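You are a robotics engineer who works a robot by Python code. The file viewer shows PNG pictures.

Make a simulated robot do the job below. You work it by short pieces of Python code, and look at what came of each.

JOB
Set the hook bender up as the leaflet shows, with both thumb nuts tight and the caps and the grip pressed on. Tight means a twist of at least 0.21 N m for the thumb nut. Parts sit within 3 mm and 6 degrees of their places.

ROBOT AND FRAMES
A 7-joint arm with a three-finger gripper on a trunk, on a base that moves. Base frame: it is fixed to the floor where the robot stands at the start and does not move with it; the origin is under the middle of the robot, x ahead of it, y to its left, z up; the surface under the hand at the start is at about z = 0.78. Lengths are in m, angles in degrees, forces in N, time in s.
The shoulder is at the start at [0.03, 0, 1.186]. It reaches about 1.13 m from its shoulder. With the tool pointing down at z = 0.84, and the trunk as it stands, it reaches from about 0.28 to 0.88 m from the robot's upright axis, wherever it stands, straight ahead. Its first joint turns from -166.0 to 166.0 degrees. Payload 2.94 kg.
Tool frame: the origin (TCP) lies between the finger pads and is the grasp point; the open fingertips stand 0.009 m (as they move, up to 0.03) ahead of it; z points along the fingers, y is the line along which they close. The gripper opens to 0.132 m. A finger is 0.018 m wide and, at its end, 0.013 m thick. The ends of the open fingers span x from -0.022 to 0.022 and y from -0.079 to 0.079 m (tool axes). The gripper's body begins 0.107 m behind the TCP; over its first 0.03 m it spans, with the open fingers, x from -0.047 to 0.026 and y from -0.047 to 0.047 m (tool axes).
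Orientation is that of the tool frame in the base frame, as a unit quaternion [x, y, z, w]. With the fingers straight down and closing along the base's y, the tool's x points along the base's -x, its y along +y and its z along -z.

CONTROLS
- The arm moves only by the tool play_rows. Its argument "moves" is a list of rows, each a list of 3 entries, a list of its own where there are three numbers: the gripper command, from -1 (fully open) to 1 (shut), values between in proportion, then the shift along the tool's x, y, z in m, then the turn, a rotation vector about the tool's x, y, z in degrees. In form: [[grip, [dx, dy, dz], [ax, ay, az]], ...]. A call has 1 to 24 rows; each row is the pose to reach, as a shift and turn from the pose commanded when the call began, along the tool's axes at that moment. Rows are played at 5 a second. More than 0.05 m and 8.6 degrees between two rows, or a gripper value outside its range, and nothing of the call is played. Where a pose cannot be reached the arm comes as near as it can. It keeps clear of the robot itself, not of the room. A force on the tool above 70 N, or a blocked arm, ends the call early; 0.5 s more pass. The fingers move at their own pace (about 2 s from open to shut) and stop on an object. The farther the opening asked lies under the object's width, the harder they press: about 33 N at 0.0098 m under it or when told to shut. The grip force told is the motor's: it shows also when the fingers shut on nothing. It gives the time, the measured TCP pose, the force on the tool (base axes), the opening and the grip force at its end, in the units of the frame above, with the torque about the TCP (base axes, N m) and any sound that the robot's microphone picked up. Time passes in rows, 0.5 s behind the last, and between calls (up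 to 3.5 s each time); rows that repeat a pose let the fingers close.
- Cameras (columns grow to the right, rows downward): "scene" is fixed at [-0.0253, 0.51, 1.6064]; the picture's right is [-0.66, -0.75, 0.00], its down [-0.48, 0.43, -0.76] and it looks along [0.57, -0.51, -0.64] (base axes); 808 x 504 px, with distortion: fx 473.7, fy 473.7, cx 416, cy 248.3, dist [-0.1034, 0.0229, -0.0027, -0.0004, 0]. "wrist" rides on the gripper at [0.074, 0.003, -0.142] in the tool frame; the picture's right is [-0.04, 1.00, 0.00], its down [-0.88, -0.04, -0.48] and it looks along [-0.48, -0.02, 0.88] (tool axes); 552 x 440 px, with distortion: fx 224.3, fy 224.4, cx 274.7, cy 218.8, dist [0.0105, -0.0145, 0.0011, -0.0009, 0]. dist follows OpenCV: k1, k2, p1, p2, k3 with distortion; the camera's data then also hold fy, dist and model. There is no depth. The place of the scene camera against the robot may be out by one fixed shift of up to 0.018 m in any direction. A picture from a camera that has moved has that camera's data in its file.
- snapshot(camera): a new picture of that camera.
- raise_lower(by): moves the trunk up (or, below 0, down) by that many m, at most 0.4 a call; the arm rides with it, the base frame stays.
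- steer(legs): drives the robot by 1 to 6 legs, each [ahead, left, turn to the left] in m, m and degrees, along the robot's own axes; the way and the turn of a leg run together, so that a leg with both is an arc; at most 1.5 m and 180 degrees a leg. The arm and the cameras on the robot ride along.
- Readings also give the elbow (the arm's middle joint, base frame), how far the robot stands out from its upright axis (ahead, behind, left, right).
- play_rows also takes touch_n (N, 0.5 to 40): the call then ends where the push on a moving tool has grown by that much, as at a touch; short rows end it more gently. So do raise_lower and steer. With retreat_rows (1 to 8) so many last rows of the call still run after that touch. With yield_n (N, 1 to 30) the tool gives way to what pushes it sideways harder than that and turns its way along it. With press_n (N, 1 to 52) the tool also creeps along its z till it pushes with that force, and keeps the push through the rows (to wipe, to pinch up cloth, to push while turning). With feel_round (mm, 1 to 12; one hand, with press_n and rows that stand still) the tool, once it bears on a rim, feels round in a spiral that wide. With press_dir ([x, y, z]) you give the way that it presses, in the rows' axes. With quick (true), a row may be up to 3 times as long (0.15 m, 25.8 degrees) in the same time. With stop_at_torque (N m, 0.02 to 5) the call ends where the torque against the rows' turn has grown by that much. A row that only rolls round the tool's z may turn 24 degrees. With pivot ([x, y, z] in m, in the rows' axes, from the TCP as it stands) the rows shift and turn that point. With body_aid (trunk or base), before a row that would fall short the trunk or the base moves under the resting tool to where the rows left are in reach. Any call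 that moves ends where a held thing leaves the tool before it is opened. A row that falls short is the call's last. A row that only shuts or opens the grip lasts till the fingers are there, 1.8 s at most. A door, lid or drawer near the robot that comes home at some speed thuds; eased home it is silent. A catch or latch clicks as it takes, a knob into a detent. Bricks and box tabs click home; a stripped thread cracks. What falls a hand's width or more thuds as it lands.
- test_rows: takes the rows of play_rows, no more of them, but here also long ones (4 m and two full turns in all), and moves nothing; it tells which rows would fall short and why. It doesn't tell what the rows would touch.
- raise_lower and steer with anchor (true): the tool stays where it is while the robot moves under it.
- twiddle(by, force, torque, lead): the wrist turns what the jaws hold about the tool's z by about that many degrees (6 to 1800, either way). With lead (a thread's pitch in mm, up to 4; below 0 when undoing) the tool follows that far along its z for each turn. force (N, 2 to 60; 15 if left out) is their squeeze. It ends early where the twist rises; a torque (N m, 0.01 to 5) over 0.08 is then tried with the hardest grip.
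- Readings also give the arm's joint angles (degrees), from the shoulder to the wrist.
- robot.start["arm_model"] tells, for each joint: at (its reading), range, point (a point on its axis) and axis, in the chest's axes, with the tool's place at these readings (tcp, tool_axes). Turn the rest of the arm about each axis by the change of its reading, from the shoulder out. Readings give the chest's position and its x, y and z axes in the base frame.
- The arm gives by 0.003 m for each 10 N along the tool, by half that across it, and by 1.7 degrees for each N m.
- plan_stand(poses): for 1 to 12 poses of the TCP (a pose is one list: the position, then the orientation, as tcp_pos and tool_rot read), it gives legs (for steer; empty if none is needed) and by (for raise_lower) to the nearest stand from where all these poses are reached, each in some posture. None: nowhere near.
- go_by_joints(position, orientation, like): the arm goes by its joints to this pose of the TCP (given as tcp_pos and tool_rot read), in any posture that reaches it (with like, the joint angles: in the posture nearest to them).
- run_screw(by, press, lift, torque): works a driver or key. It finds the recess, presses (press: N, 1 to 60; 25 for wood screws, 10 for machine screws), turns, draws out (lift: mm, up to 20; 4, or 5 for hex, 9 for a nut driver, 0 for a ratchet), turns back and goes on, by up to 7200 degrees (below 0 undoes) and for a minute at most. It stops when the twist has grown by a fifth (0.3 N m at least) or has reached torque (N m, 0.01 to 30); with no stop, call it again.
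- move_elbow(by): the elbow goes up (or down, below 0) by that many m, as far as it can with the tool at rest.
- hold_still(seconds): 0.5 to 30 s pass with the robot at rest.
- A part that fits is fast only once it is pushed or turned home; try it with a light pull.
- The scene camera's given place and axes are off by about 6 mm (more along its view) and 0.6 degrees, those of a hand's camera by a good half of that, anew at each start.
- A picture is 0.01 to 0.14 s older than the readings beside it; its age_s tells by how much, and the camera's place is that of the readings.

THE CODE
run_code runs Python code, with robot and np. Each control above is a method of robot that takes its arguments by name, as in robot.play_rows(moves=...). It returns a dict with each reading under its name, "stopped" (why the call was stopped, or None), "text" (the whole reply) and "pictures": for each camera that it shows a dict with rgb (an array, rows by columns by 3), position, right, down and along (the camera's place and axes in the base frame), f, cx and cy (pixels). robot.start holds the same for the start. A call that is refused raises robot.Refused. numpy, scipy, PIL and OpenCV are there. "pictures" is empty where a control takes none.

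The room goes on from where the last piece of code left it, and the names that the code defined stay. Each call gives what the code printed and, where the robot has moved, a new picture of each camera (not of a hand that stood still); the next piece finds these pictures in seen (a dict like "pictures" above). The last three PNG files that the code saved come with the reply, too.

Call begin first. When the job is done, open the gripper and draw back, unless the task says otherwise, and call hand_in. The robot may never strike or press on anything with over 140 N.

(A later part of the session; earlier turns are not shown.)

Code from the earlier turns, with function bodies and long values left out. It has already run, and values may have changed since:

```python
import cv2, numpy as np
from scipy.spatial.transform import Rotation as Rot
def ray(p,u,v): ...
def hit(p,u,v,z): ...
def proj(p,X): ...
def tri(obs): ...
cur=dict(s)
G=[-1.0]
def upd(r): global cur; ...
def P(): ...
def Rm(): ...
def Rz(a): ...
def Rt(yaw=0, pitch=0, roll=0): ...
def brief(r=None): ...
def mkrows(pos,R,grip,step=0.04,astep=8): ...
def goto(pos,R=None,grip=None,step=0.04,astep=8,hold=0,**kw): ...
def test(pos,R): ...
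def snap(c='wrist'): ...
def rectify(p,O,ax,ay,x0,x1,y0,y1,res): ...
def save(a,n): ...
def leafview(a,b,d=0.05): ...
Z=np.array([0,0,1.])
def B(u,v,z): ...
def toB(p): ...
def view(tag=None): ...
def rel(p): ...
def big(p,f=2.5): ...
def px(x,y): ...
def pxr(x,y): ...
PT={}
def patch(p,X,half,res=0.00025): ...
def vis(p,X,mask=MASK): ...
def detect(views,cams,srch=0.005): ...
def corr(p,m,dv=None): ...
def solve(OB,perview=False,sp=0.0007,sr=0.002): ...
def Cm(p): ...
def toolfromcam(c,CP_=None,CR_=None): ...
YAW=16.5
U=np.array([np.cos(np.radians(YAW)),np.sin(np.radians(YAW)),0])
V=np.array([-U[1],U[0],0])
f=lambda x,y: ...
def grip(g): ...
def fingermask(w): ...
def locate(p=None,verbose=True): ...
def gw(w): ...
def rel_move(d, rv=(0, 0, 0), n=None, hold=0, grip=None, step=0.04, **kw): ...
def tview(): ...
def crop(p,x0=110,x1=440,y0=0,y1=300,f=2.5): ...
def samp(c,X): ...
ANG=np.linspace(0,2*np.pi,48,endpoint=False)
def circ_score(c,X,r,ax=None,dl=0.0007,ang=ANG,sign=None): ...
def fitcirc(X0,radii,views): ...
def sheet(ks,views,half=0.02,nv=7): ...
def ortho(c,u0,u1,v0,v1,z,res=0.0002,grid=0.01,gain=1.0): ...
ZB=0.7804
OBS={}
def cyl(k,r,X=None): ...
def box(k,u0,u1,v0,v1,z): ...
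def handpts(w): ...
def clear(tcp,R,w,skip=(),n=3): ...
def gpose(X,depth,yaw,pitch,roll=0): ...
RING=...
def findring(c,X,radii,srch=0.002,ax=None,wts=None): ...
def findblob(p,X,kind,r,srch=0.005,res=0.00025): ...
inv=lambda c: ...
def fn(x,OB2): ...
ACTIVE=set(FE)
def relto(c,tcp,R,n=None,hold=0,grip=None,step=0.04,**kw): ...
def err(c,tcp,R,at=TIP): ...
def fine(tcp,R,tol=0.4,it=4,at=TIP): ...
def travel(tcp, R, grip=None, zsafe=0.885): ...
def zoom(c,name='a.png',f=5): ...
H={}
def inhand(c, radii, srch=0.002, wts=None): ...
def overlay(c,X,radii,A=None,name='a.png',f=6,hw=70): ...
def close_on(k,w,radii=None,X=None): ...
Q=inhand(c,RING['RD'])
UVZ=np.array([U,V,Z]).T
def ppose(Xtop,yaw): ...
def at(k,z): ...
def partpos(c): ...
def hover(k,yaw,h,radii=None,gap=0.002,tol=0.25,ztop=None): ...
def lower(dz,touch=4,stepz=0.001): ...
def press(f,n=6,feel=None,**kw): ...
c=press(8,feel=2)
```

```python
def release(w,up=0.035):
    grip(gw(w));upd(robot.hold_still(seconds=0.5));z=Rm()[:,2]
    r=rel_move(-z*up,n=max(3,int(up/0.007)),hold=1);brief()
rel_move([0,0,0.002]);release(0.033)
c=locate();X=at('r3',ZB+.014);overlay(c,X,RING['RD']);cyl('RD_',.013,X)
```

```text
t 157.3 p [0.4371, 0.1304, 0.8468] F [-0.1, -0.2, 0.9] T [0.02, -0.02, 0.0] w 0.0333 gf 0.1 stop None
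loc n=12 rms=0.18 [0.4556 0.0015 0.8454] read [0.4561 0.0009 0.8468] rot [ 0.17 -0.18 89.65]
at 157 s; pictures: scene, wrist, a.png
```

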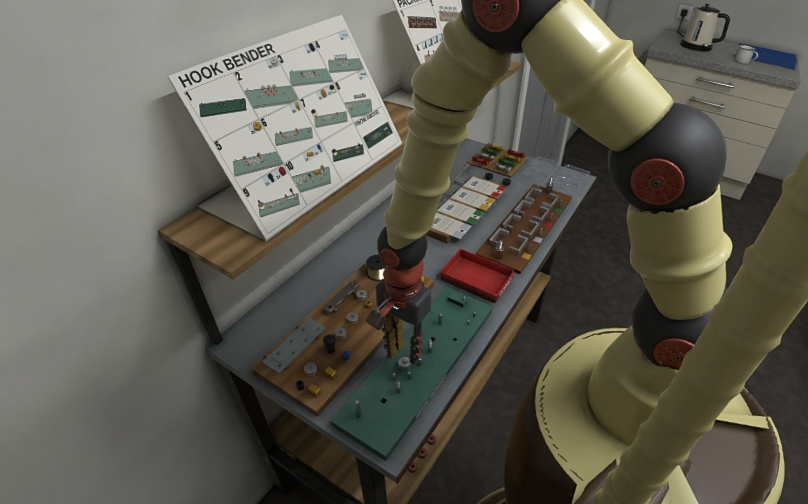

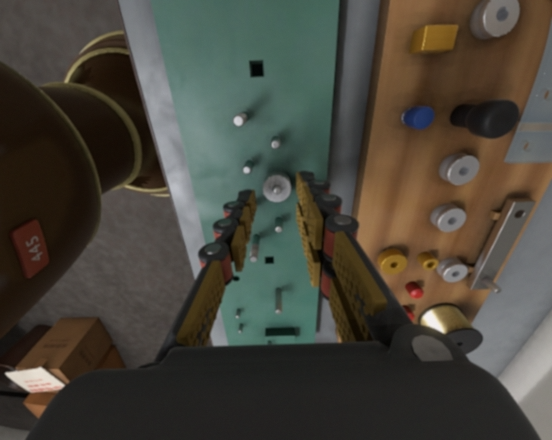

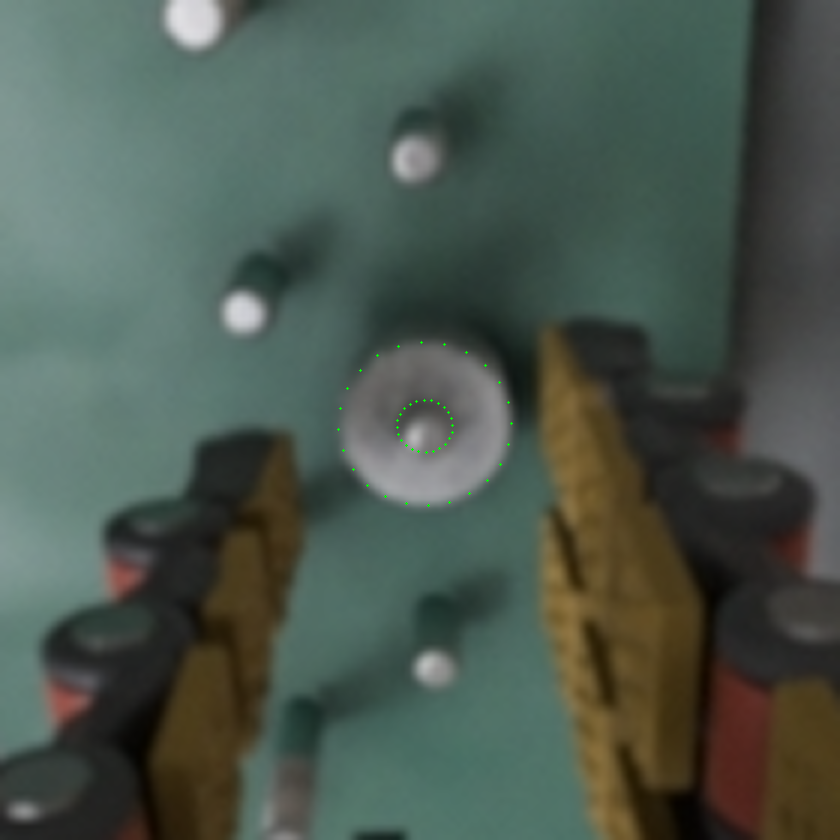

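```python
def pick(k,depth,yaw,pitch,wopen,wclose,radii=None,pre=0.018,lift=0.02,X=None,roll=0,off=np.zeros(3),skip=()):
    X=PT[k] if X is None else X
    tcp,R=gpose(X+off,depth,yaw,pitch,roll);print(k,clear(tcp,R,wopen,skip=[k,*skip]))
    travel(tcp-R[:,2]*pre,R,grip=gw(wopen))
    c=fine(tcp-R[:,2]*pre,R,tol=0.5,it=3)
    r=relto(c,tcp,R,n=5,hold=2,touch_n=4)
    c=locate(verbose=False);print('  at grasp',err(c,tcp,R))
    if r['stopped']: brief();zoom(c);return None
    c=close_on(k,wclose,radii,X)
    r=rel_move(-Rm()[:,2]*lift if pitch>5 else Z*lift,n=4,hold=2,touch_n=8);brief()
    c=locate(verbose=False)
    Q=inhand(c,radii) if radii else c['t']+c['R']@H['p']
    overlay(c,Q,radii or [0.002],c['R']@H['R'],name='pick.png');return c
def insert(c,k,zgoal,touch=4,tries=4):
    T=toB(PT[k])
    for i in range(tries):
        p=partpos(c);dz=p[2]-zgoal
        if dz<0.0008: return c
        if i>0:
            e=T-p;rel_move(e[0]*U+e[1]*V,hold=1)
        c=lower(dz,touch,stepz=0.001)
        if not cur['stopped']: return c
    return c
c=pick('RC',.0095,0,3.5,.034,.018,RING['RC'])
```

```text
RC ([(2.6, 'RB'), (12.7, 'bush'), (21.9, 'cover')], 'floor', 2.6, 'shelf', 11.5)
  n 10 err mm [ 1.88  0.01 -0.48] deg [ 0.16 -0.04 -0.23]
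  n 10 err mm [-0.44 -0.08 -0.55] deg [0.09 0.12 0.28]
  at grasp (array([-1.1131,  0.5043,  0.1199]), array([-0.3417, -0.1133, -0.2339]))
t 166.5 p [0.6097, 0.1405, 0.814] F [-0.4, 0.2, -0.8] T [-0.01, 0.02, 0.01] w 0.0249 gf 20.6 stop None
loc n=8 rms=0.14 [ 0.6241 -0.0385  0.8141] read [ 0.6245 -0.0384  0.814 ] rot [ 0.38 -3.44  0.22]
  expected mm [-1.39 -0.45 20.37]
  in hand mm [-0.81  0.65 20.33] score 10.0
t 167.9 p [0.6094, 0.1406, 0.8341] F [0.3, 0.5, -1.2] T [-0.01, 0.03, 0.02] w 0.0249 gf 20.7 stop None
  in hand mm [-1.38  0.35 20.37] score 11.4
at 168 s; pictures: scene, wrist, pick.png
```

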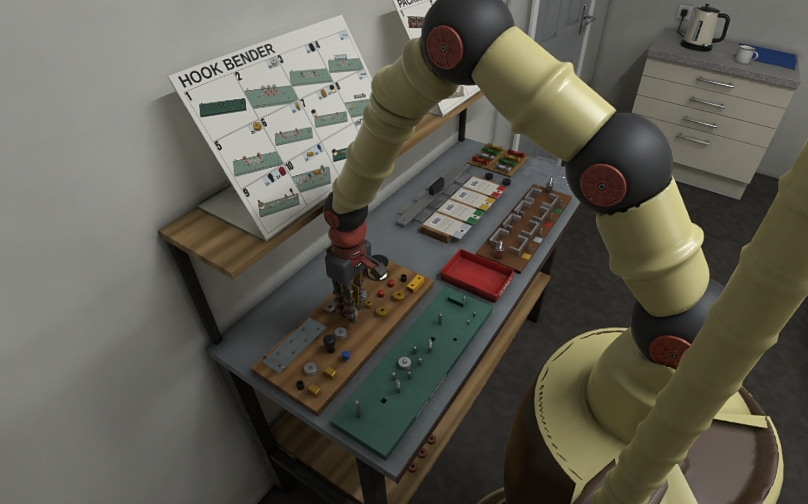

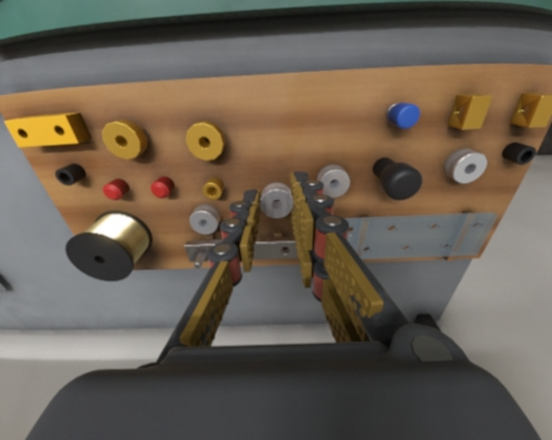

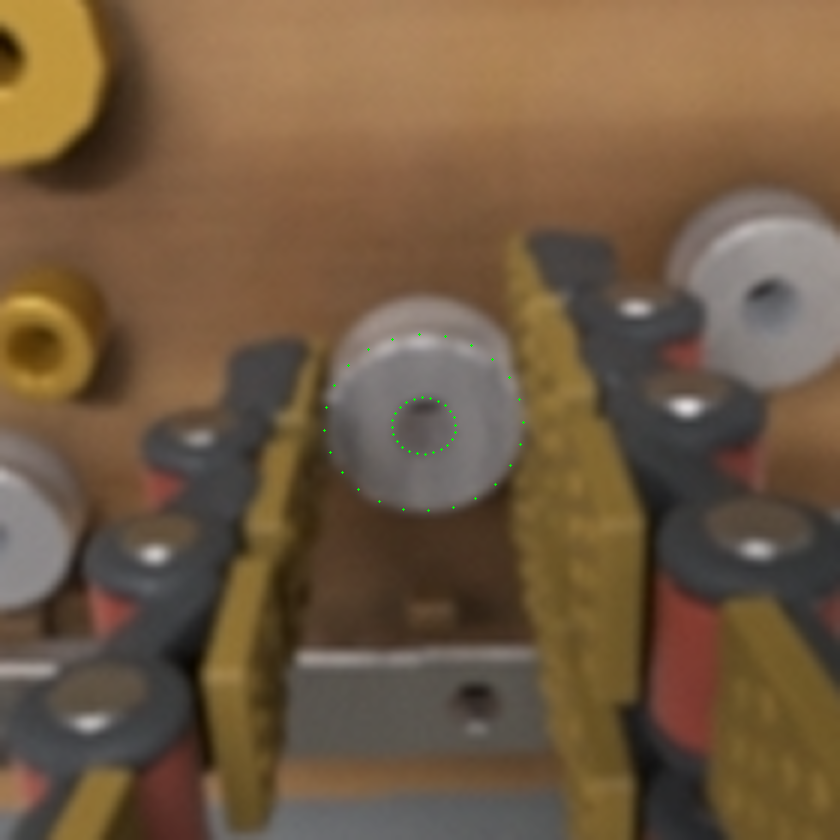

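```python
print(clear(*ppose(at('r1',ZB+.014),-90),0.033,skip=['r1']))
c=hover('r1',-90,.014,RING['RD'],tol=0.35)
c=insert(c,'r1',ZB+.0145);overlay(c,c['t']+c['R']@H['p'],RING['RD'],c['R']@H['R'])
```

```text
([(4.3, 'studL'), (7.9, 'r2'), (11.6, 'RD_')], 'floor', 3.1, 'shelf', 162.0)
  in hand mm [-1.85  0.44 20.39] score 13.4
  n 8 err mm [ 0.46  0.47 -0.04] deg [-0.05 -0.2   0.15]
  n 8 err mm [0.61 0.78 0.02] deg [ 0.24  0.24 -0.38]
  n 8 err mm [ 0.29  0.06 -0.67] deg [-0.13 -0.06  0.17]
t 180.2 p [0.4245, 0.1732, 0.8152] F [-0.7, 1.0, 0.1] T [0.02, 0.0, 0.0] w 0.0249 gf 20.3 stop None
  part top [0.4567 0.0411 0.7944] n 5
at 180 s; pictures: scene, wrist, a.png
```

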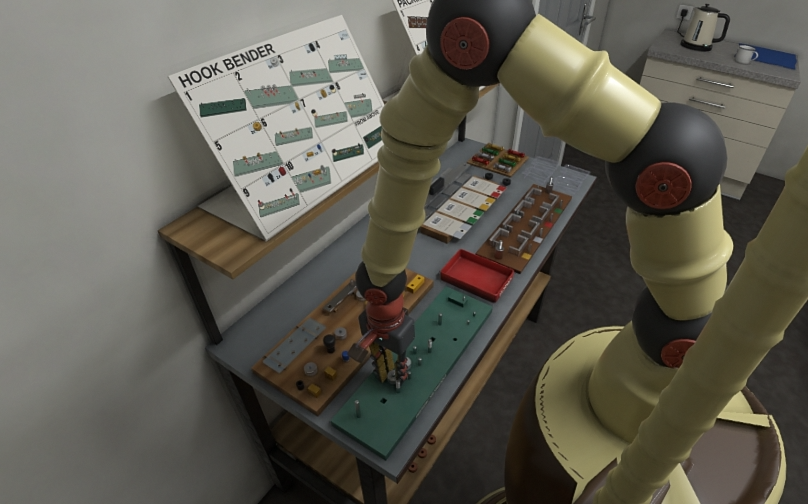

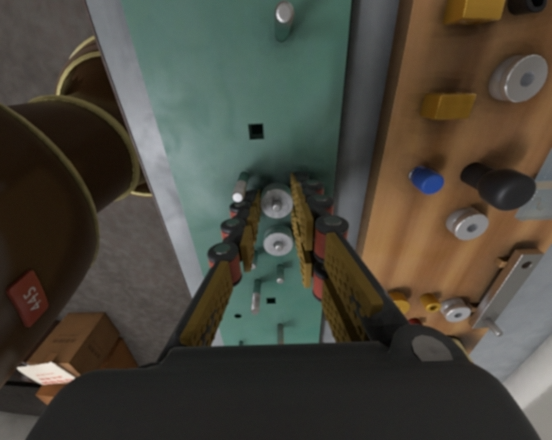

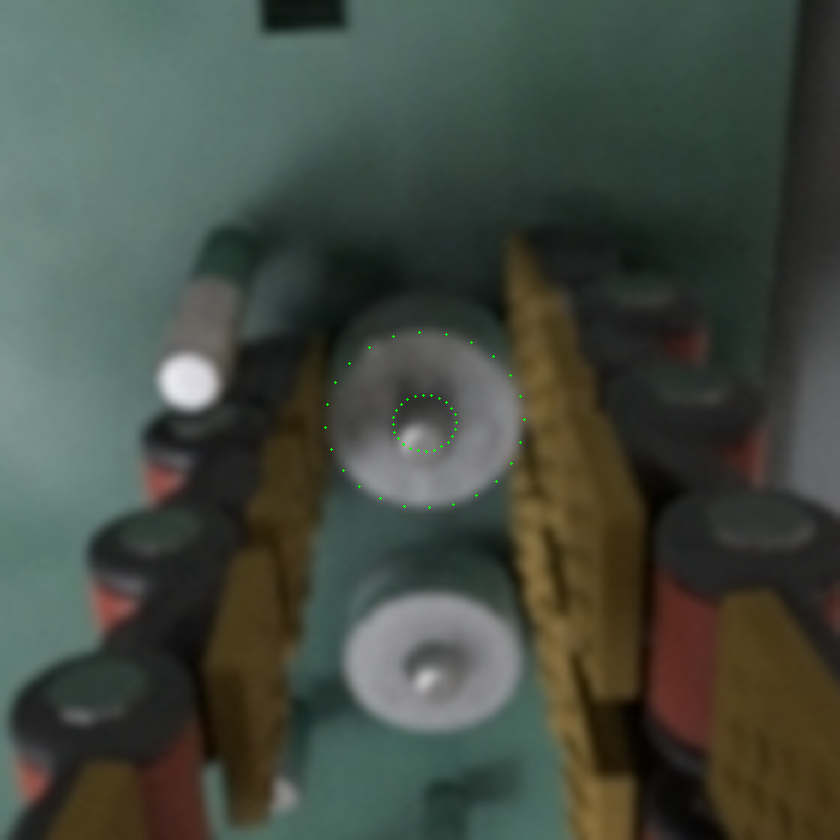

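```python
release(0.033);cyl('RC_',.013,at('r1',ZB+.014))
def search(k,depth,w,X=None,yaws=range(-80,81,10),minshelf=9,skip=()):
    X=PT[k] if X is None else X;out=[]
    for yw in yaws:
        for pt in np.arange(0,25,0.5):
            tcp,R=gpose(X,depth,yw,pt)
            c=toB(tcp-R[:,2]*.268)
            if (.663-c[0]-.043)*1e3>=minshelf: break
        cl=clear(tcp,R,w,skip=[k,*skip],n=2);out.append((cl[0][0][0],yw,pt,cl))
    for o in sorted(out,key=lambda o:-o[0])[:4]: print(k,o[1:])
for k in('RA','RB','RE'): search(k,.009,.034)
```

```text
t 183.1 p [0.4227, 0.1733, 0.8493] F [-1.0, -0.4, -0.3] T [0.01, -0.03, 0.02] w 0.0332 gf 0.0 stop None
RA (-40, np.float64(0.5), ([(2.2, 'GA'), (4.3, 'SA')], 'floor', 4.1, 'shelf', 10.3))
RA (30, np.float64(0.5), ([(1.3, 'SA'), (4.8, 'GB')], 'floor', 4.1, 'shelf', 10.6))
RA (10, np.float64(0.5), ([(1.2, 'SA'), (3.8, 'GB')], 'floor', 4.1, 'shelf', 10.9))
RA (20, np.float64(0.5), ([(1.2, 'SA'), (1.9, 'GB')], 'floor', 4.1, 'shelf', 10.8))
RB (70, np.float64(5.5), ([(5.3, 'grip'), (7.8, 'cover')], 'floor', 2.5, 'shelf', 9.4))
RB (80, np.float64(10.5), ([(4.3, 'cover'), (8.9, 'grip')], 'floor', 0.6, 'shelf', 9.1))
RB (-70, np.float64(5.5), ([(4.0, 'cover'), (8.3, 'grip')], 'floor', 2.5, 'shelf', 9.4))
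RB (-80, np.float64(10.5), ([(3.0, 'cover'), (5.9, 'rail2')], 'floor', 0.6, 'shelf', 9.1))
RE (0, np.float64(8.5), ([(1.3, 'bush'), (3.4, 'lever')], 'floor', 1.2, 'shelf', 10.2))
RE (-10, np.float64(8.5), ([(-1.4, 'lever'), (5.9, 'bush')], 'floor', 1.2, 'shelf', 9.5))
RE (10, np.float64(8.5), ([(-1.7, 'bush'), (6.7, 'lever')], 'floor', 1.2, 'shelf', 9.5))
RE (50, np.float64(13.0), ([(-4.3, 'bush'), (-3.4, 'lever')], 'floor', -0.5, 'shelf', 9.2))
at 183 s; pictures: scene, wrist
```

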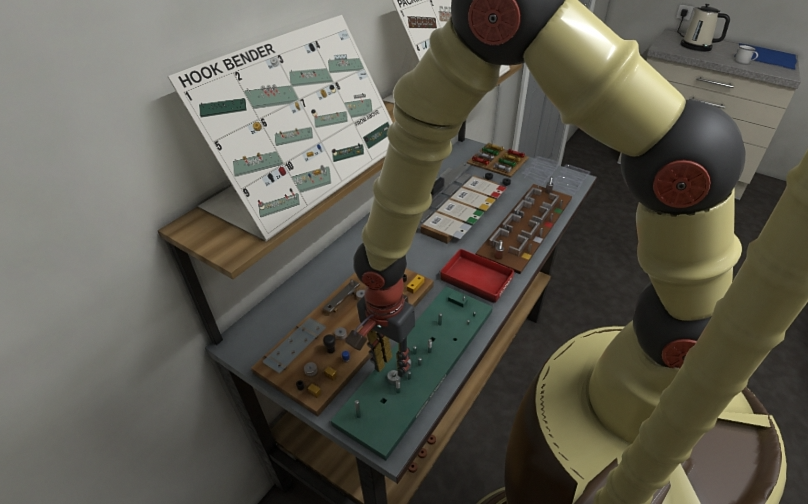

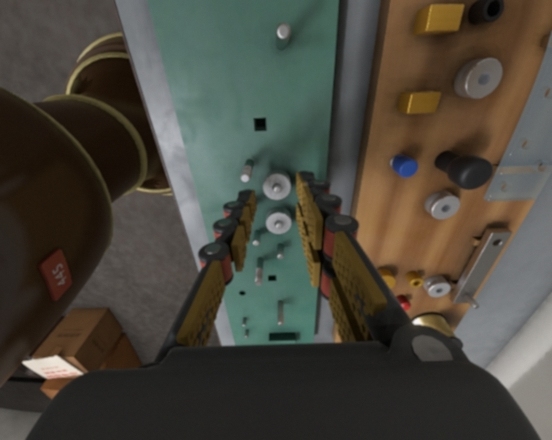

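```python
c=pick('RA',.009,-40,0.5,.034,.018,RING['RA'])
if c is not None:
    print(clear(*ppose(at('r5',ZB+.014),-50),0.033,skip=['r5']))
    c=hover('r5',-50,.014,RING['RD'],tol=0.35)
    c=insert(c,'r5',ZB+.0145);overlay(c,c['t']+c['R']@H['p'],RING['RD'],c['R']@H['R'])
```

```text
RA ([(2.2, 'GA'), (4.3, 'SA'), (5.7, 'cover')], 'floor', 4.1, 'shelf', 10.3)
  n 8 err mm [-1.02  1.03  0.12] deg [-0.14  0.    0.07]
  n 8 err mm [ 0.77 -0.44  0.02] deg [ 0.2  -0.32 -0.41]
  n 9 err mm [-0.15 -0.02  0.39] deg [-0.21  0.19  0.07]
  at grasp (array([ 0.1924, -1.4569, -0.7996]), array([0.0769, 0.0188, 0.0656]))
t 192.5 p [0.5534, 0.2884, 0.8142] F [0.0, 0.3, 0.5] T [-0.04, 0.02, -0.01] w 0.0252 gf 20.3 stop None
loc n=5 rms=0.15 [0.6119 0.119  0.8138] read [0.6125 0.1193 0.8142] rot [ 0.18 -0.4  39.94]
  expected mm [ 1.21  0.88 20.05]
  in hand mm [ 1.57  0.52 20.04] score 11.2
t 193.9 p [0.5531, 0.2854, 0.8333] F [-0.3, 0.2, -0.6] T [-0.02, -0.04, 0.01] w 0.0252 gf 19.8 stop None
  in hand mm [ 1.2   0.32 20.05] score 11.3
([(5.4, 'studR'), (8.2, 'r4'), (12.1, 'RD_')], 'floor', 4.2, 'shelf', 163.8)
  in hand mm [ 0.99  0.48 20.05] score 12.1
  n 10 err mm [-0.43  0.05  0.4 ] deg [-0.35  0.18  0.05]
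  n 9 err mm [-0.77 -0.26 -0.41] deg [-0.01 -0.1   0.04]
  n 10 err mm [-0.15 -0.46 -0.08] deg [-0.1  -0.2   0.08]
  n 10 err mm [-0.05 -0.21  0.32] deg [0.27 0.31 0.04]
t 206.1 p [0.4495, 0.0919, 0.8153] F [-0.9, 0.0, -1.1] T [-0.02, -0.01, 0.04] w 0.0252 gf 20.2 stop None
  part top [ 0.4567 -0.0387  0.7943] n 8
at 206 s; pictures: scene, wrist, pick.png, a.png
```

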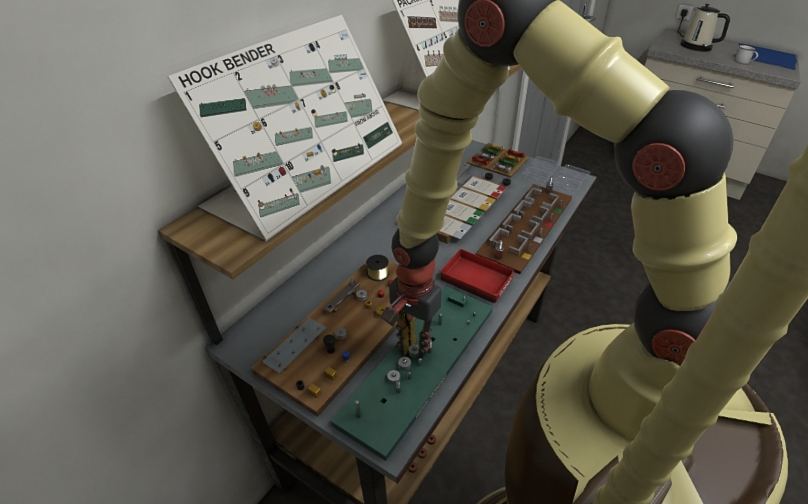

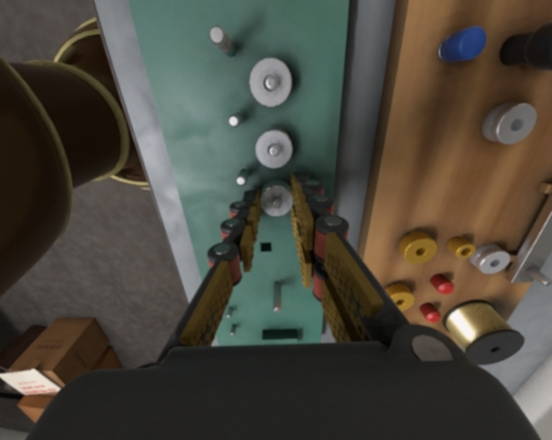

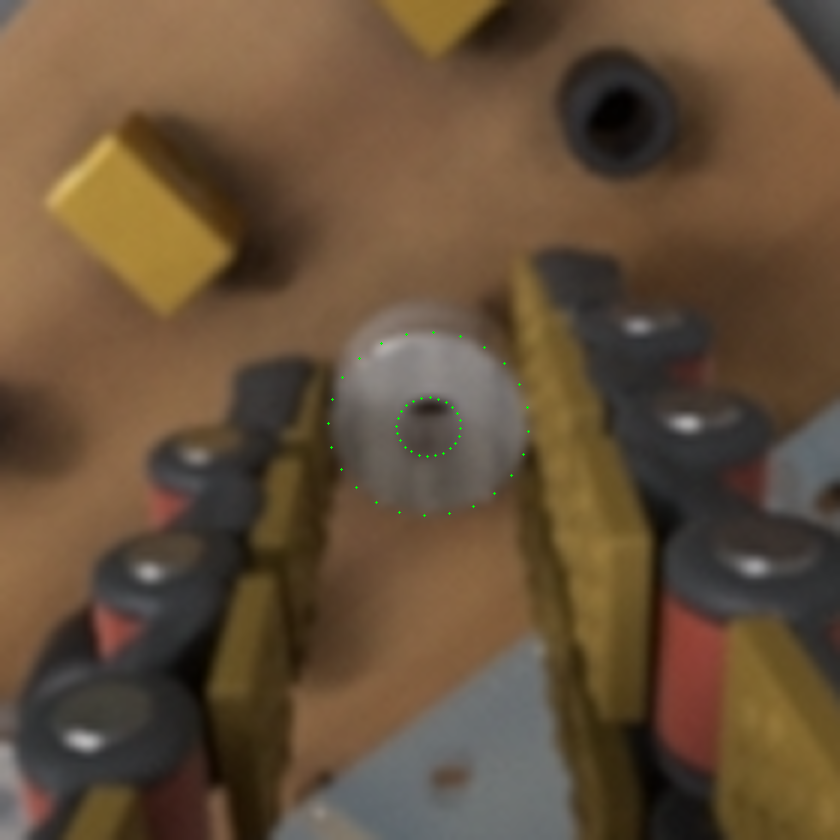

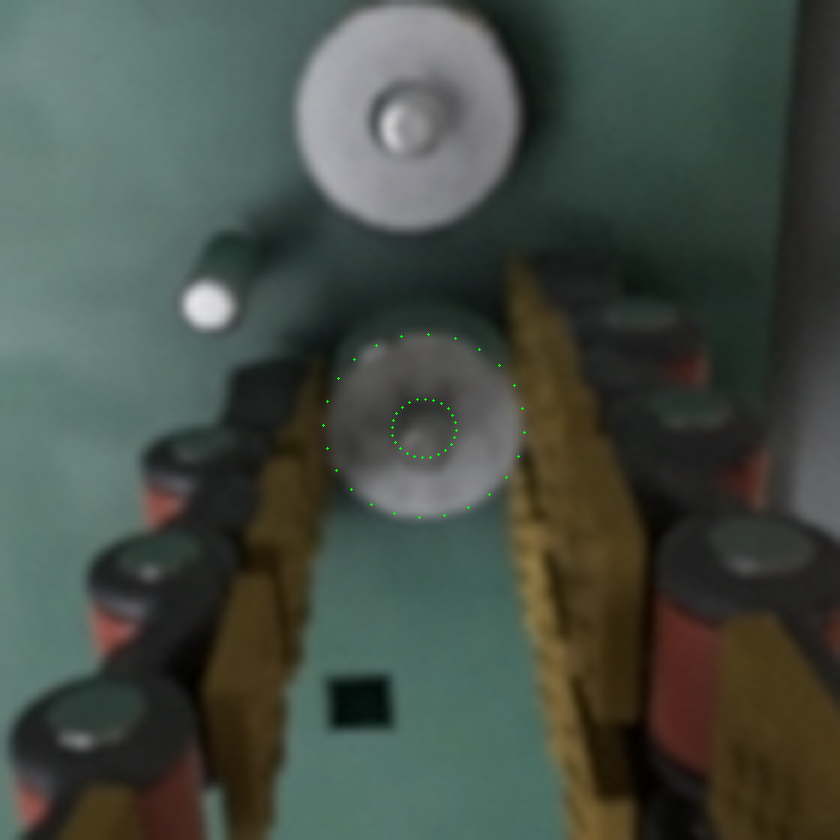

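```python
release(0.033);cyl('RA_',.013,at('r5',ZB+.014))
def lowest(k,yaw,zseat,w,skip=(),mar=1.5):
    for z in np.arange(zseat,zseat+0.03,0.0005):
        cl=clear(*ppose(at(k,z),yaw),w,skip=[k,*skip])
        if cl[0][0][0]>=mar and cl[2]>=1: print('lowest',z,cl);return z
c=pick('RB',.008,70,5.5,.034,.018,RING['RB'])
if c is not None:
    zg=lowest('r2',20,ZB+.0145,.033)
    c=hover('r2',20,.014,RING['RD'],tol=0.35)
    c=insert(c,'r2',zg);overlay(c,c['t']+c['R']@H['p'],RING['RD'],c['R']@H['R'])
```

```text
t 209.0 p [0.4476, 0.0907, 0.8488] F [0.9, 0.1, 0.0] T [-0.01, -0.01, 0.0] w 0.0334 gf 0.1 stop None
RB ([(5.3, 'grip'), (7.8, 'cover'), (21.0, 'blue')], 'floor', 3.5, 'shelf', 9.4)
  n 6 err mm [1.05 0.76 1.39] deg [ 0.02 -0.18 -0.4 ]
  n 6 err mm [-0.02 -0.28 -0.43] deg [-0.14 -0.19  0.12]
  at grasp (array([-0.313 , -0.9781,  0.6057]), array([0.1575, 0.3418, 0.0989]))
t 219.6 p [0.5896, 0.1823, 0.8155] F [0.4, 0.6, -0.8] T [-0.01, -0.02, -0.03] w 0.0251 gf 20.7 stop None
loc n=3 rms=0.10 [0.6183 0.0068 0.8155] read [0.6171 0.0073 0.8155] rot [ -3.65  -4.71 -70.05]
  expected mm [-2.58 -0.53 21.87]
  in hand mm [-2.39  0.47 21.86] score 9.5
t 221.1 p [0.5907, 0.1822, 0.8375] F [-0.5, 0.4, -1.2] T [-0.01, -0.01, -0.03] w 0.0251 gf 20.0 stop None
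  in hand mm [-2.79  0.71 21.9 ] score 11.1
lowest 0.8048999999999988 ([(1.5, 'RD_'), (3.2, 'RC_'), (4.8, 'r3')], 'floor', 14.4, 'shelf', 186.5)
  in hand mm [-3.15  0.57 21.93] score 10.7
  n 5 err mm [-0.79 -0.   -0.06] deg [ 0.07  0.08 -0.02]
  n 5 err mm [ 0.34  0.51 -0.91] deg [ 0.12  0.03 -0.06]
  n 5 err mm [ 0.52 -0.83 -0.45] deg [ 0.1   0.03 -0.02]
  n 4 err mm [ 0.5  -0.14  0.72] deg [-0.2  -0.34 -0.1 ]
  n 5 err mm [-0.29 -0.24 -0.24] deg [-0.02  0.16  0.02]
t 231.8 p [0.4103, 0.1386, 0.8267] F [1.6, 2.6, 0.8] T [0.09, -0.01, -0.02] w 0.0251 gf 19.5 stop None
  part top [0.4316 0.0209 0.8057] n 5
at 232 s; pictures: scene, wrist, pick.png, a.png
```

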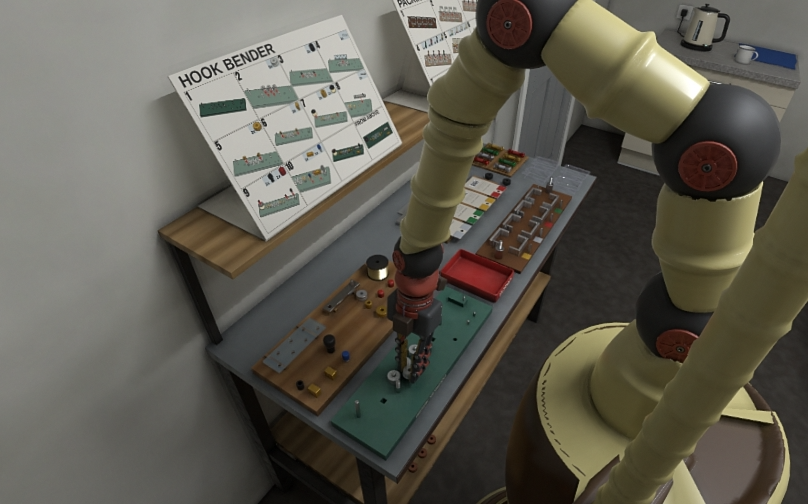

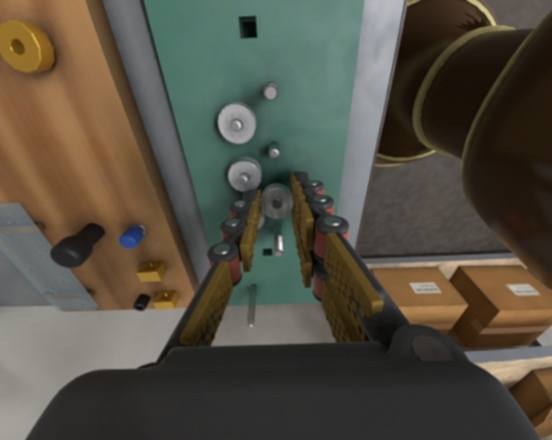

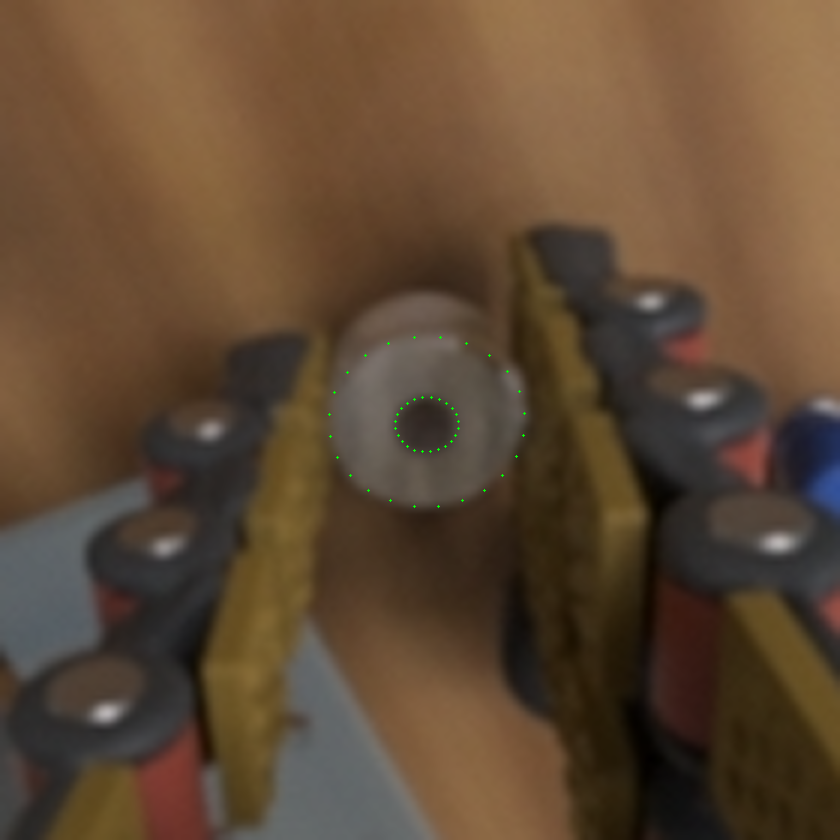

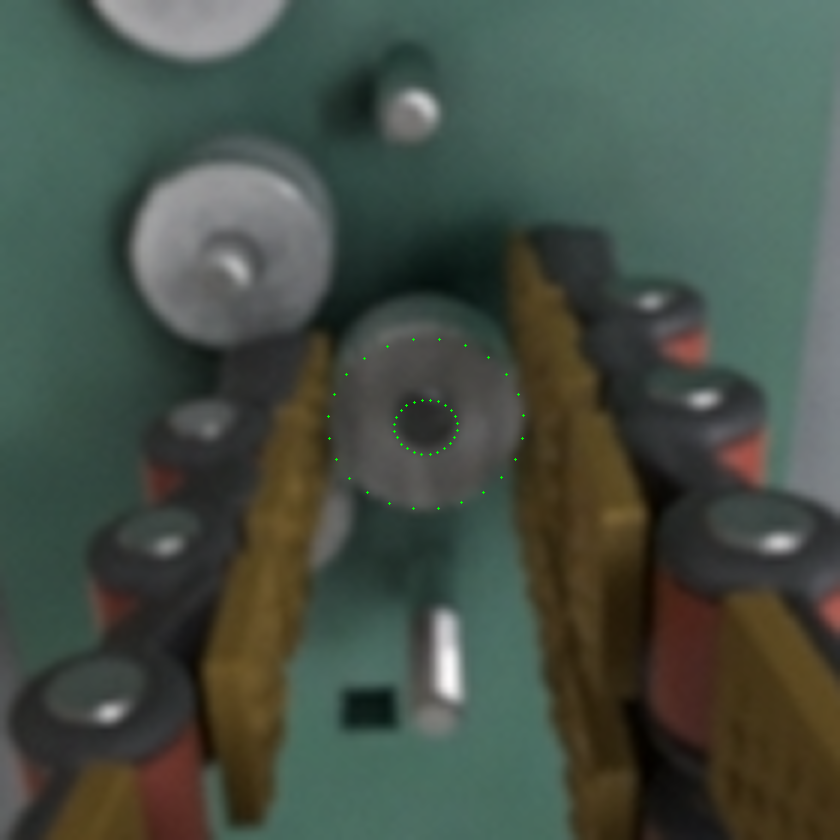

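```python
release(0.033);c=locate();X=at('r2',ZB+.014);overlay(c,X,RING['RD']);cyl('RB_',.013,X)
```

```text
t 234.8 p [0.4111, 0.1345, 0.8622] F [0.8, -0.2, -0.4] T [0.0, -0.02, -0.03] w 0.0332 gf 0.0 stop None
loc n=7 rms=0.13 [0.432  0.0117 0.8616] read [0.4324 0.0122 0.8622] rot [ -4.81  -4.05 -89.97]
at 235 s; pictures: scene, wrist, a.png
```

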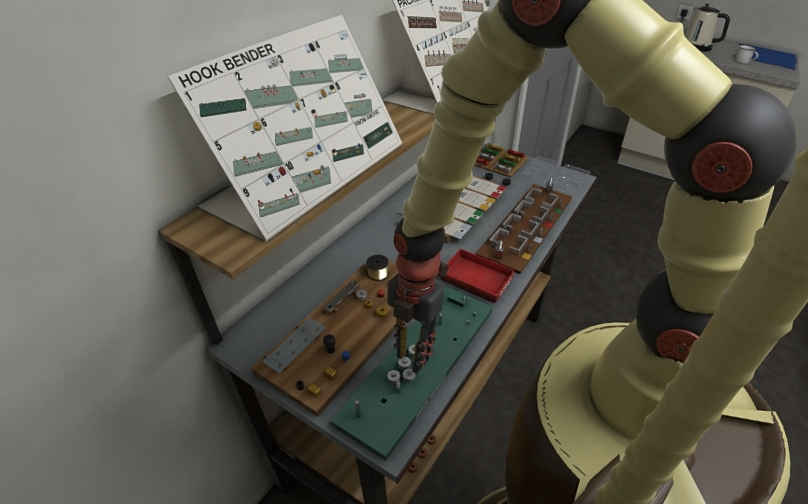

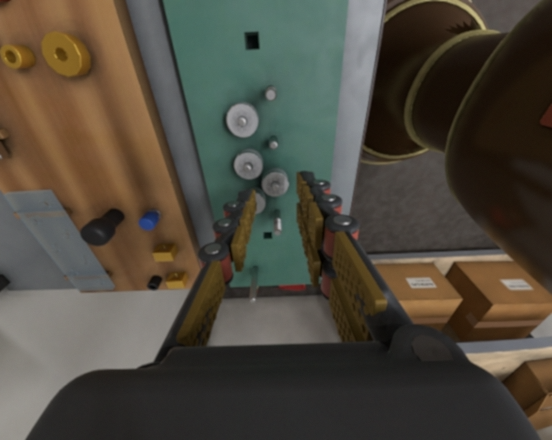

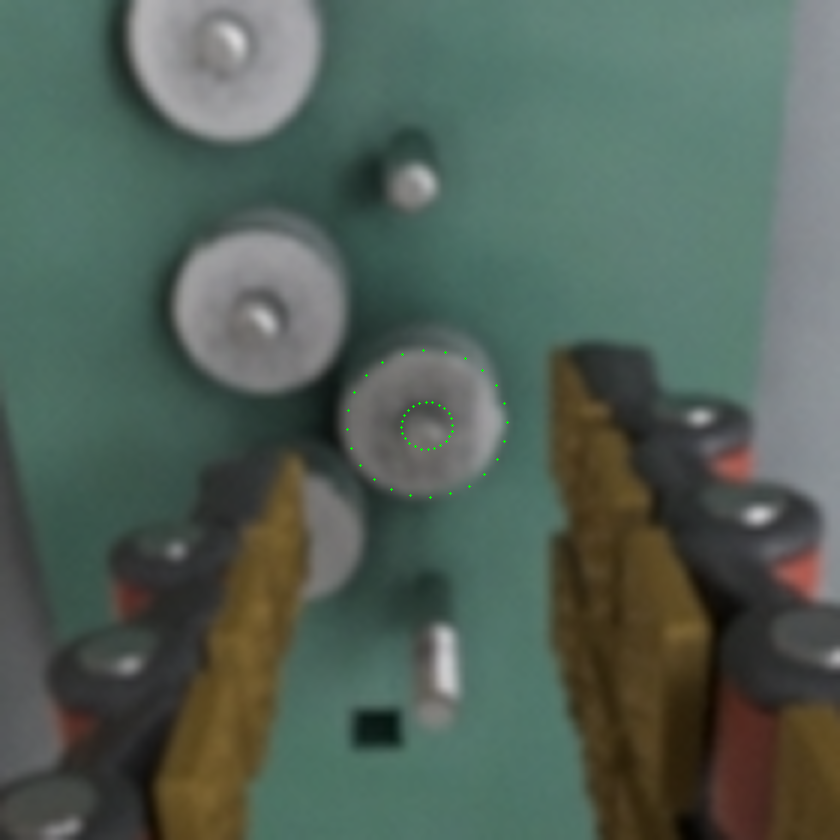

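```python
def pick(k,depth,yaw,pitch,wopen,wclose,radii=None,pre=0.02,mid=None,lift=0.02,X=None,roll=0,off=np.zeros(3),skip=(),tol=0.6):
    X=PT[k] if X is None else X
    tcp,R=gpose(X+off,depth,yaw,pitch,roll);print(k,clear(tcp,R,wopen,skip=[k,*skip]))
    travel(tcp-R[:,2]*pre,R,grip=gw(wopen))
    c=fine(tcp-R[:,2]*pre,R,tol=0.8,it=2)
    mid=depth+0.002 if mid is None else mid
    r=relto(c,tcp-R[:,2]*mid,R,n=4,hold=2,touch_n=4)
    if r['stopped']: brief();zoom(locate());return None
    c=fine(tcp-R[:,2]*mid,R,tol=tol,it=3)
    r=relto(c,tcp,R,n=5,hold=2,touch_n=4)
    c=locate(verbose=False);print('  at grasp',err(c,tcp,R))
    if r['stopped']: brief();zoom(c);return None
    c=close_on(k,wclose,radii,X)
    r=rel_move(-Rm()[:,2]*lift if pitch>5 else Z*lift,n=4,hold=2,touch_n=8);brief()
    c=locate(verbose=False)
    Q=inhand(c,radii) if radii else c['t']+c['R']@H['p']
    overlay(c,Q,radii or [0.002],c['R']@H['R'],name='pick.png');return c
c=pick('RE',.0075,0,8.5,.033,.018,RING['RE'],off=0.001*U,mid=0.012,pre=0.024)
```

```text
RE ([(2.2, 'bush'), (2.4, 'lever'), (13.9, 'rail4')], 'floor', 2.7, 'shelf', 9.2)
  n 7 err mm [-0.78  1.33  1.03] deg [ 0.19 -0.12  0.12]
  n 7 err mm [0.61 0.4  0.01] deg [ 0.24 -0.11  0.13]
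  n 7 err mm [-0.    0.02  0.82] deg [-0.27 -0.22 -0.34]
  at grasp (array([-0.674 ,  0.2468, -0.9548]), array([-0.0159,  0.3176,  0.2018]))
t 245.5 p [0.6551, 0.0802, 0.8157] F [0.1, 0.8, 0.1] T [-0.04, 0.04, 0.01] w 0.0251 gf 19.5 stop None
loc n=6 rms=0.09 [ 0.6508 -0.1085  0.8151] read [ 0.6509 -0.1092  0.8157] rot [ 0.04 -8.15 -0.17]
  expected mm [-0.02 -0.11 21.46]
  in hand mm [ 0.35  0.33 21.41] score 9.8
t 246.9 p [0.6513, 0.0806, 0.8332] F [-0.1, 0.4, -0.5] T [-0.01, 0.01, -0.01] w 0.0251 gf 19.3 stop None
  in hand mm [ 0.11  0.4  21.44] score 10.3
at 247 s; pictures: scene, wrist, pick.png
```

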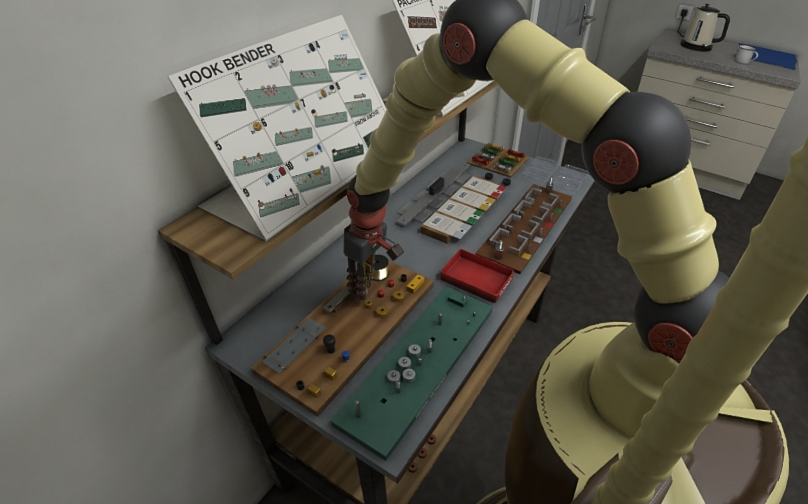

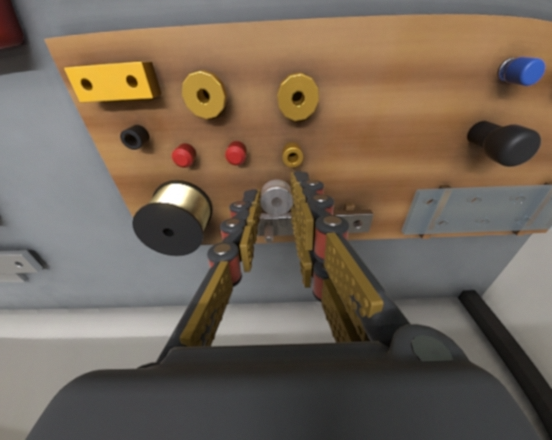

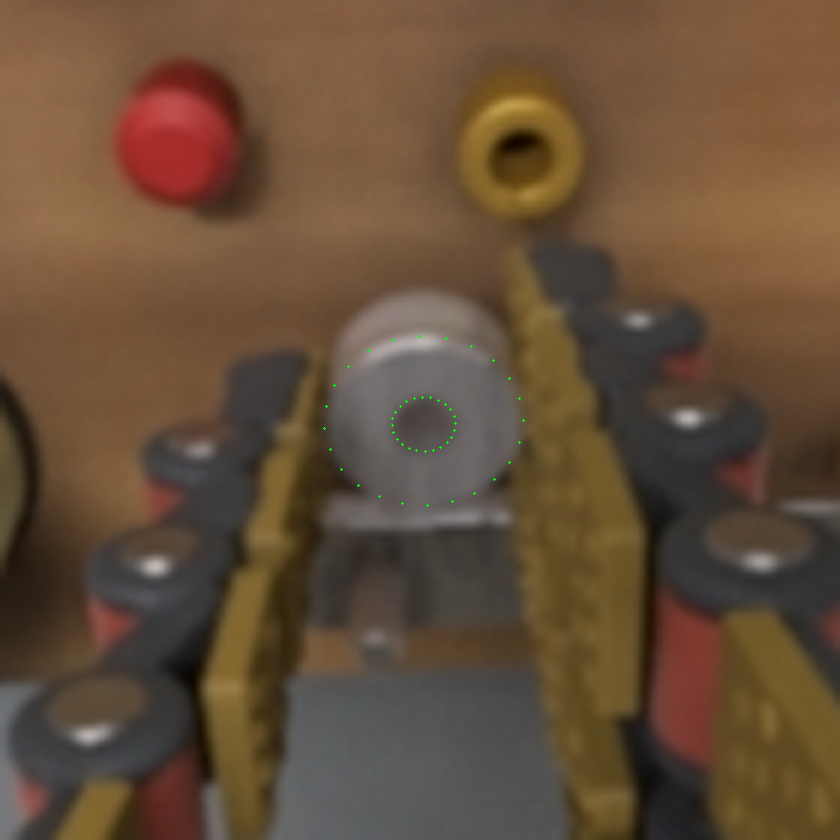

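```python
zg=lowest('r4',90,ZB+.0145,.033)
c=hover('r4',90,.014,RING['RD'],tol=0.35)
c=insert(c,'r4',zg);overlay(c,c['t']+c['R']@H['p'],RING['RD'],c['R']@H['R'])
```

```text
lowest 0.8053999999999988 ([(1.6, 'RA_'), (3.6, 'RD_'), (5.7, 'r3')], 'floor', 13.7, 'shelf', 188.3)
  in hand mm [-0.37  0.63 21.51] score 10.6
  n 4 err mm [-1.15  0.47 -0.05] deg [-0.3  -0.13  0.04]
  n 4 err mm [-0.83  0.47  0.28] deg [-0.29 -0.13  0.04]
  n 4 err mm [ 0.5  -0.13 -0.71] deg [ 0.35  0.02 -0.52]
  n 4 err mm [ 0.56 -0.2   0.77] deg [0.35 0.09 0.06]
  n 4 err mm [-0.59 -0.26  0.08] deg [-0.52  0.06  0.04]
t 258.2 p [0.4207, 0.1009, 0.8335] F [0.1, 0.1, -1.0] T [-0.01, 0.03, 0.0] w 0.0251 gf 19.5 stop stopped in row 6: the force on the tool changed by as much as was asked; the commanded pose now lies on the row's line, as far along as the tool got
  part top [ 0.4316 -0.0199  0.8125] n 4
t 260.8 p [0.4198, 0.1025, 0.8276] F [1.5, 1.2, 0.3] T [0.01, -0.04, -0.03] w 0.0251 gf 19.5 stop None
  part top [ 0.4314 -0.0191  0.8054] n 4
at 261 s; pictures: scene, wrist, a.png
```

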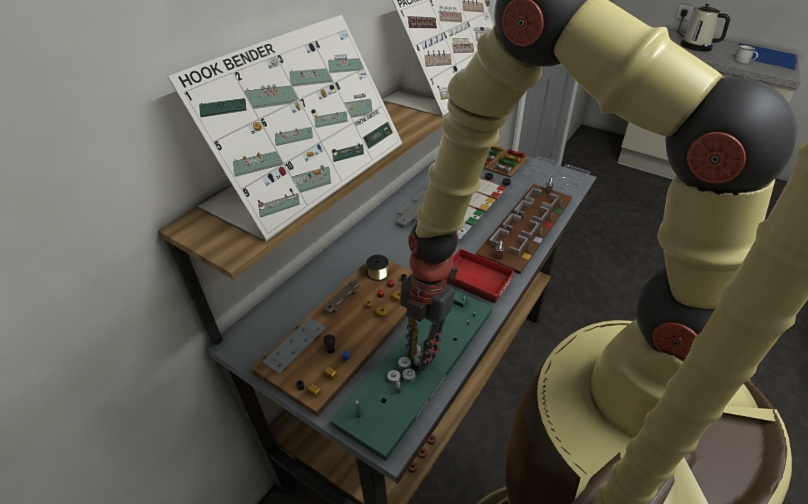

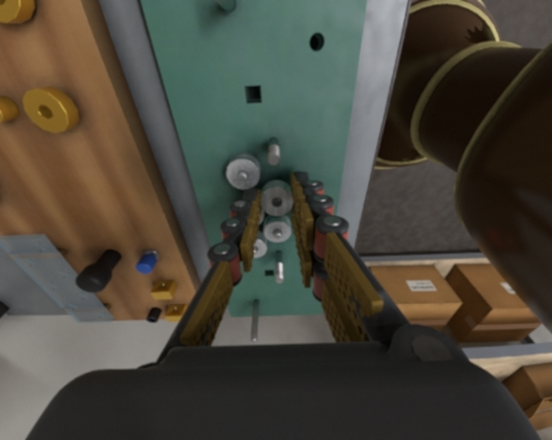

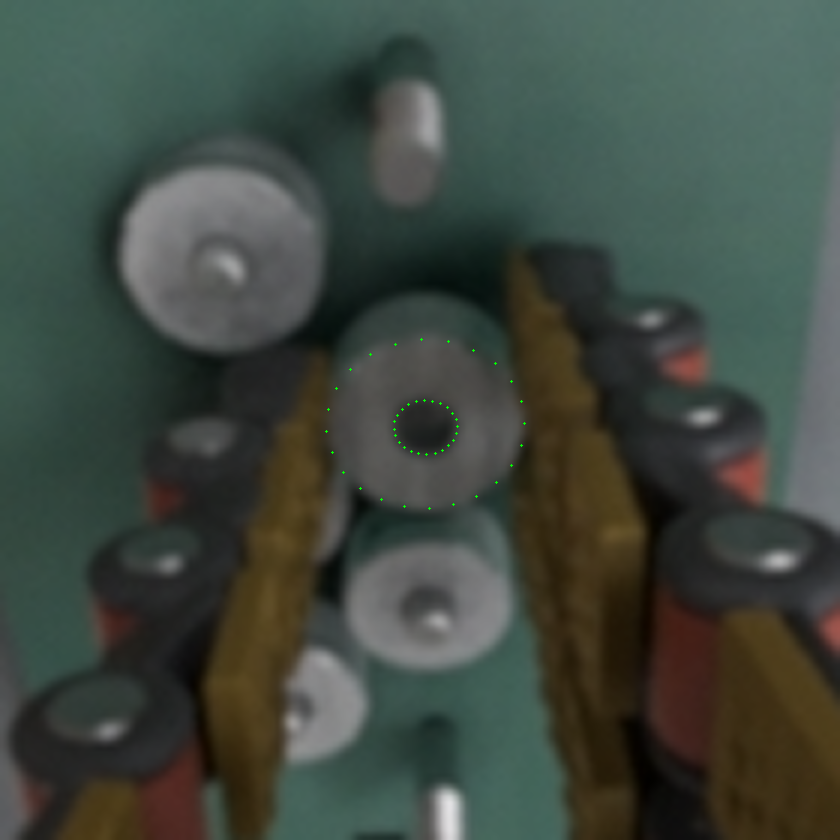

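```python
release(0.033);cyl('RE_',.013,at('r4',ZB+.014))
travel(B(0.49,0.0,0.87),Rt(YAW),grip=-1)
c=locate()
im=ortho(c,0.40,0.49,-0.11,0.11,ZB+.014,res=0.00016,grid=0)
for i in range(1,6):
    b=toB(PT['r%d'%i]);cv2.circle(im,(int((0.11-b[1])/0.00016),int((0.49-b[0])/0.00016)),int(.013/0.00016),(0,255,0),1)
    Q,sc=findring(c,at('r%d'%i,ZB+.014),(.0131,));print(toB(Q)-toB(at('r%d'%i,ZB+.014)),sc)
save(im,'a.png')
for k in('SA','SB'): search(k,.009,.024)
```

```text
t 264.1 p [0.4208, 0.0974, 0.8604] F [0.4, 0.0, 0.4] T [0.0, 0.0, 0.01] w 0.0327 gf 0.1 stop None
loc n=11 rms=0.15 [0.4909 0.0003 0.8698] read [0.4912 0.0003 0.8701] rot [0.07 0.08 0.11]
[-0.0002  0.0001  0.    ] 8.554801940917969
[ 0.0008 -0.      0.    ] 9.595779418945312
[-0.0002 -0.0001  0.    ] 9.082884788513184
[0.0011 0.0006 0.    ] 10.021767616271973
[0.0006 0.0006 0.    ] 9.178203582763672
SA (0, np.float64(0.0), ([(11.6, 'GB'), (23.4, 'GA')], 'floor', 5.0, 'shelf', 17.6))
SA (-10, np.float64(0.0), ([(10.7, 'GB'), (22.7, 'GA')], 'floor', 5.0, 'shelf', 17.6))
SA (10, np.float64(0.0), ([(7.6, 'GB'), (26.0, 'GA')], 'floor', 5.0, 'shelf', 17.6))
SA (-20, np.float64(0.0), ([(7.5, 'GB'), (23.8, 'GA')], 'floor', 5.0, 'shelf', 17.6))
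SB (-30, np.float64(0.0), ([(2.0, 'capB'), (4.3, 'Y')], 'floor', 5.6, 'shelf', 17.2))
SB (-20, np.float64(0.0), ([(2.0, 'capB'), (8.5, 'Y')], 'floor', 5.6, 'shelf', 17.2))
SB (-10, np.float64(0.0), ([(2.0, 'capB'), (7.2, 'Y')], 'floor', 5.6, 'shelf', 17.2))
SB (-40, np.float64(0.0), ([(1.8, 'Y'), (2.0, 'capB')], 'floor', 5.6, 'shelf', 17.2))
at 270 s; pictures: scene, wrist, a.png
```

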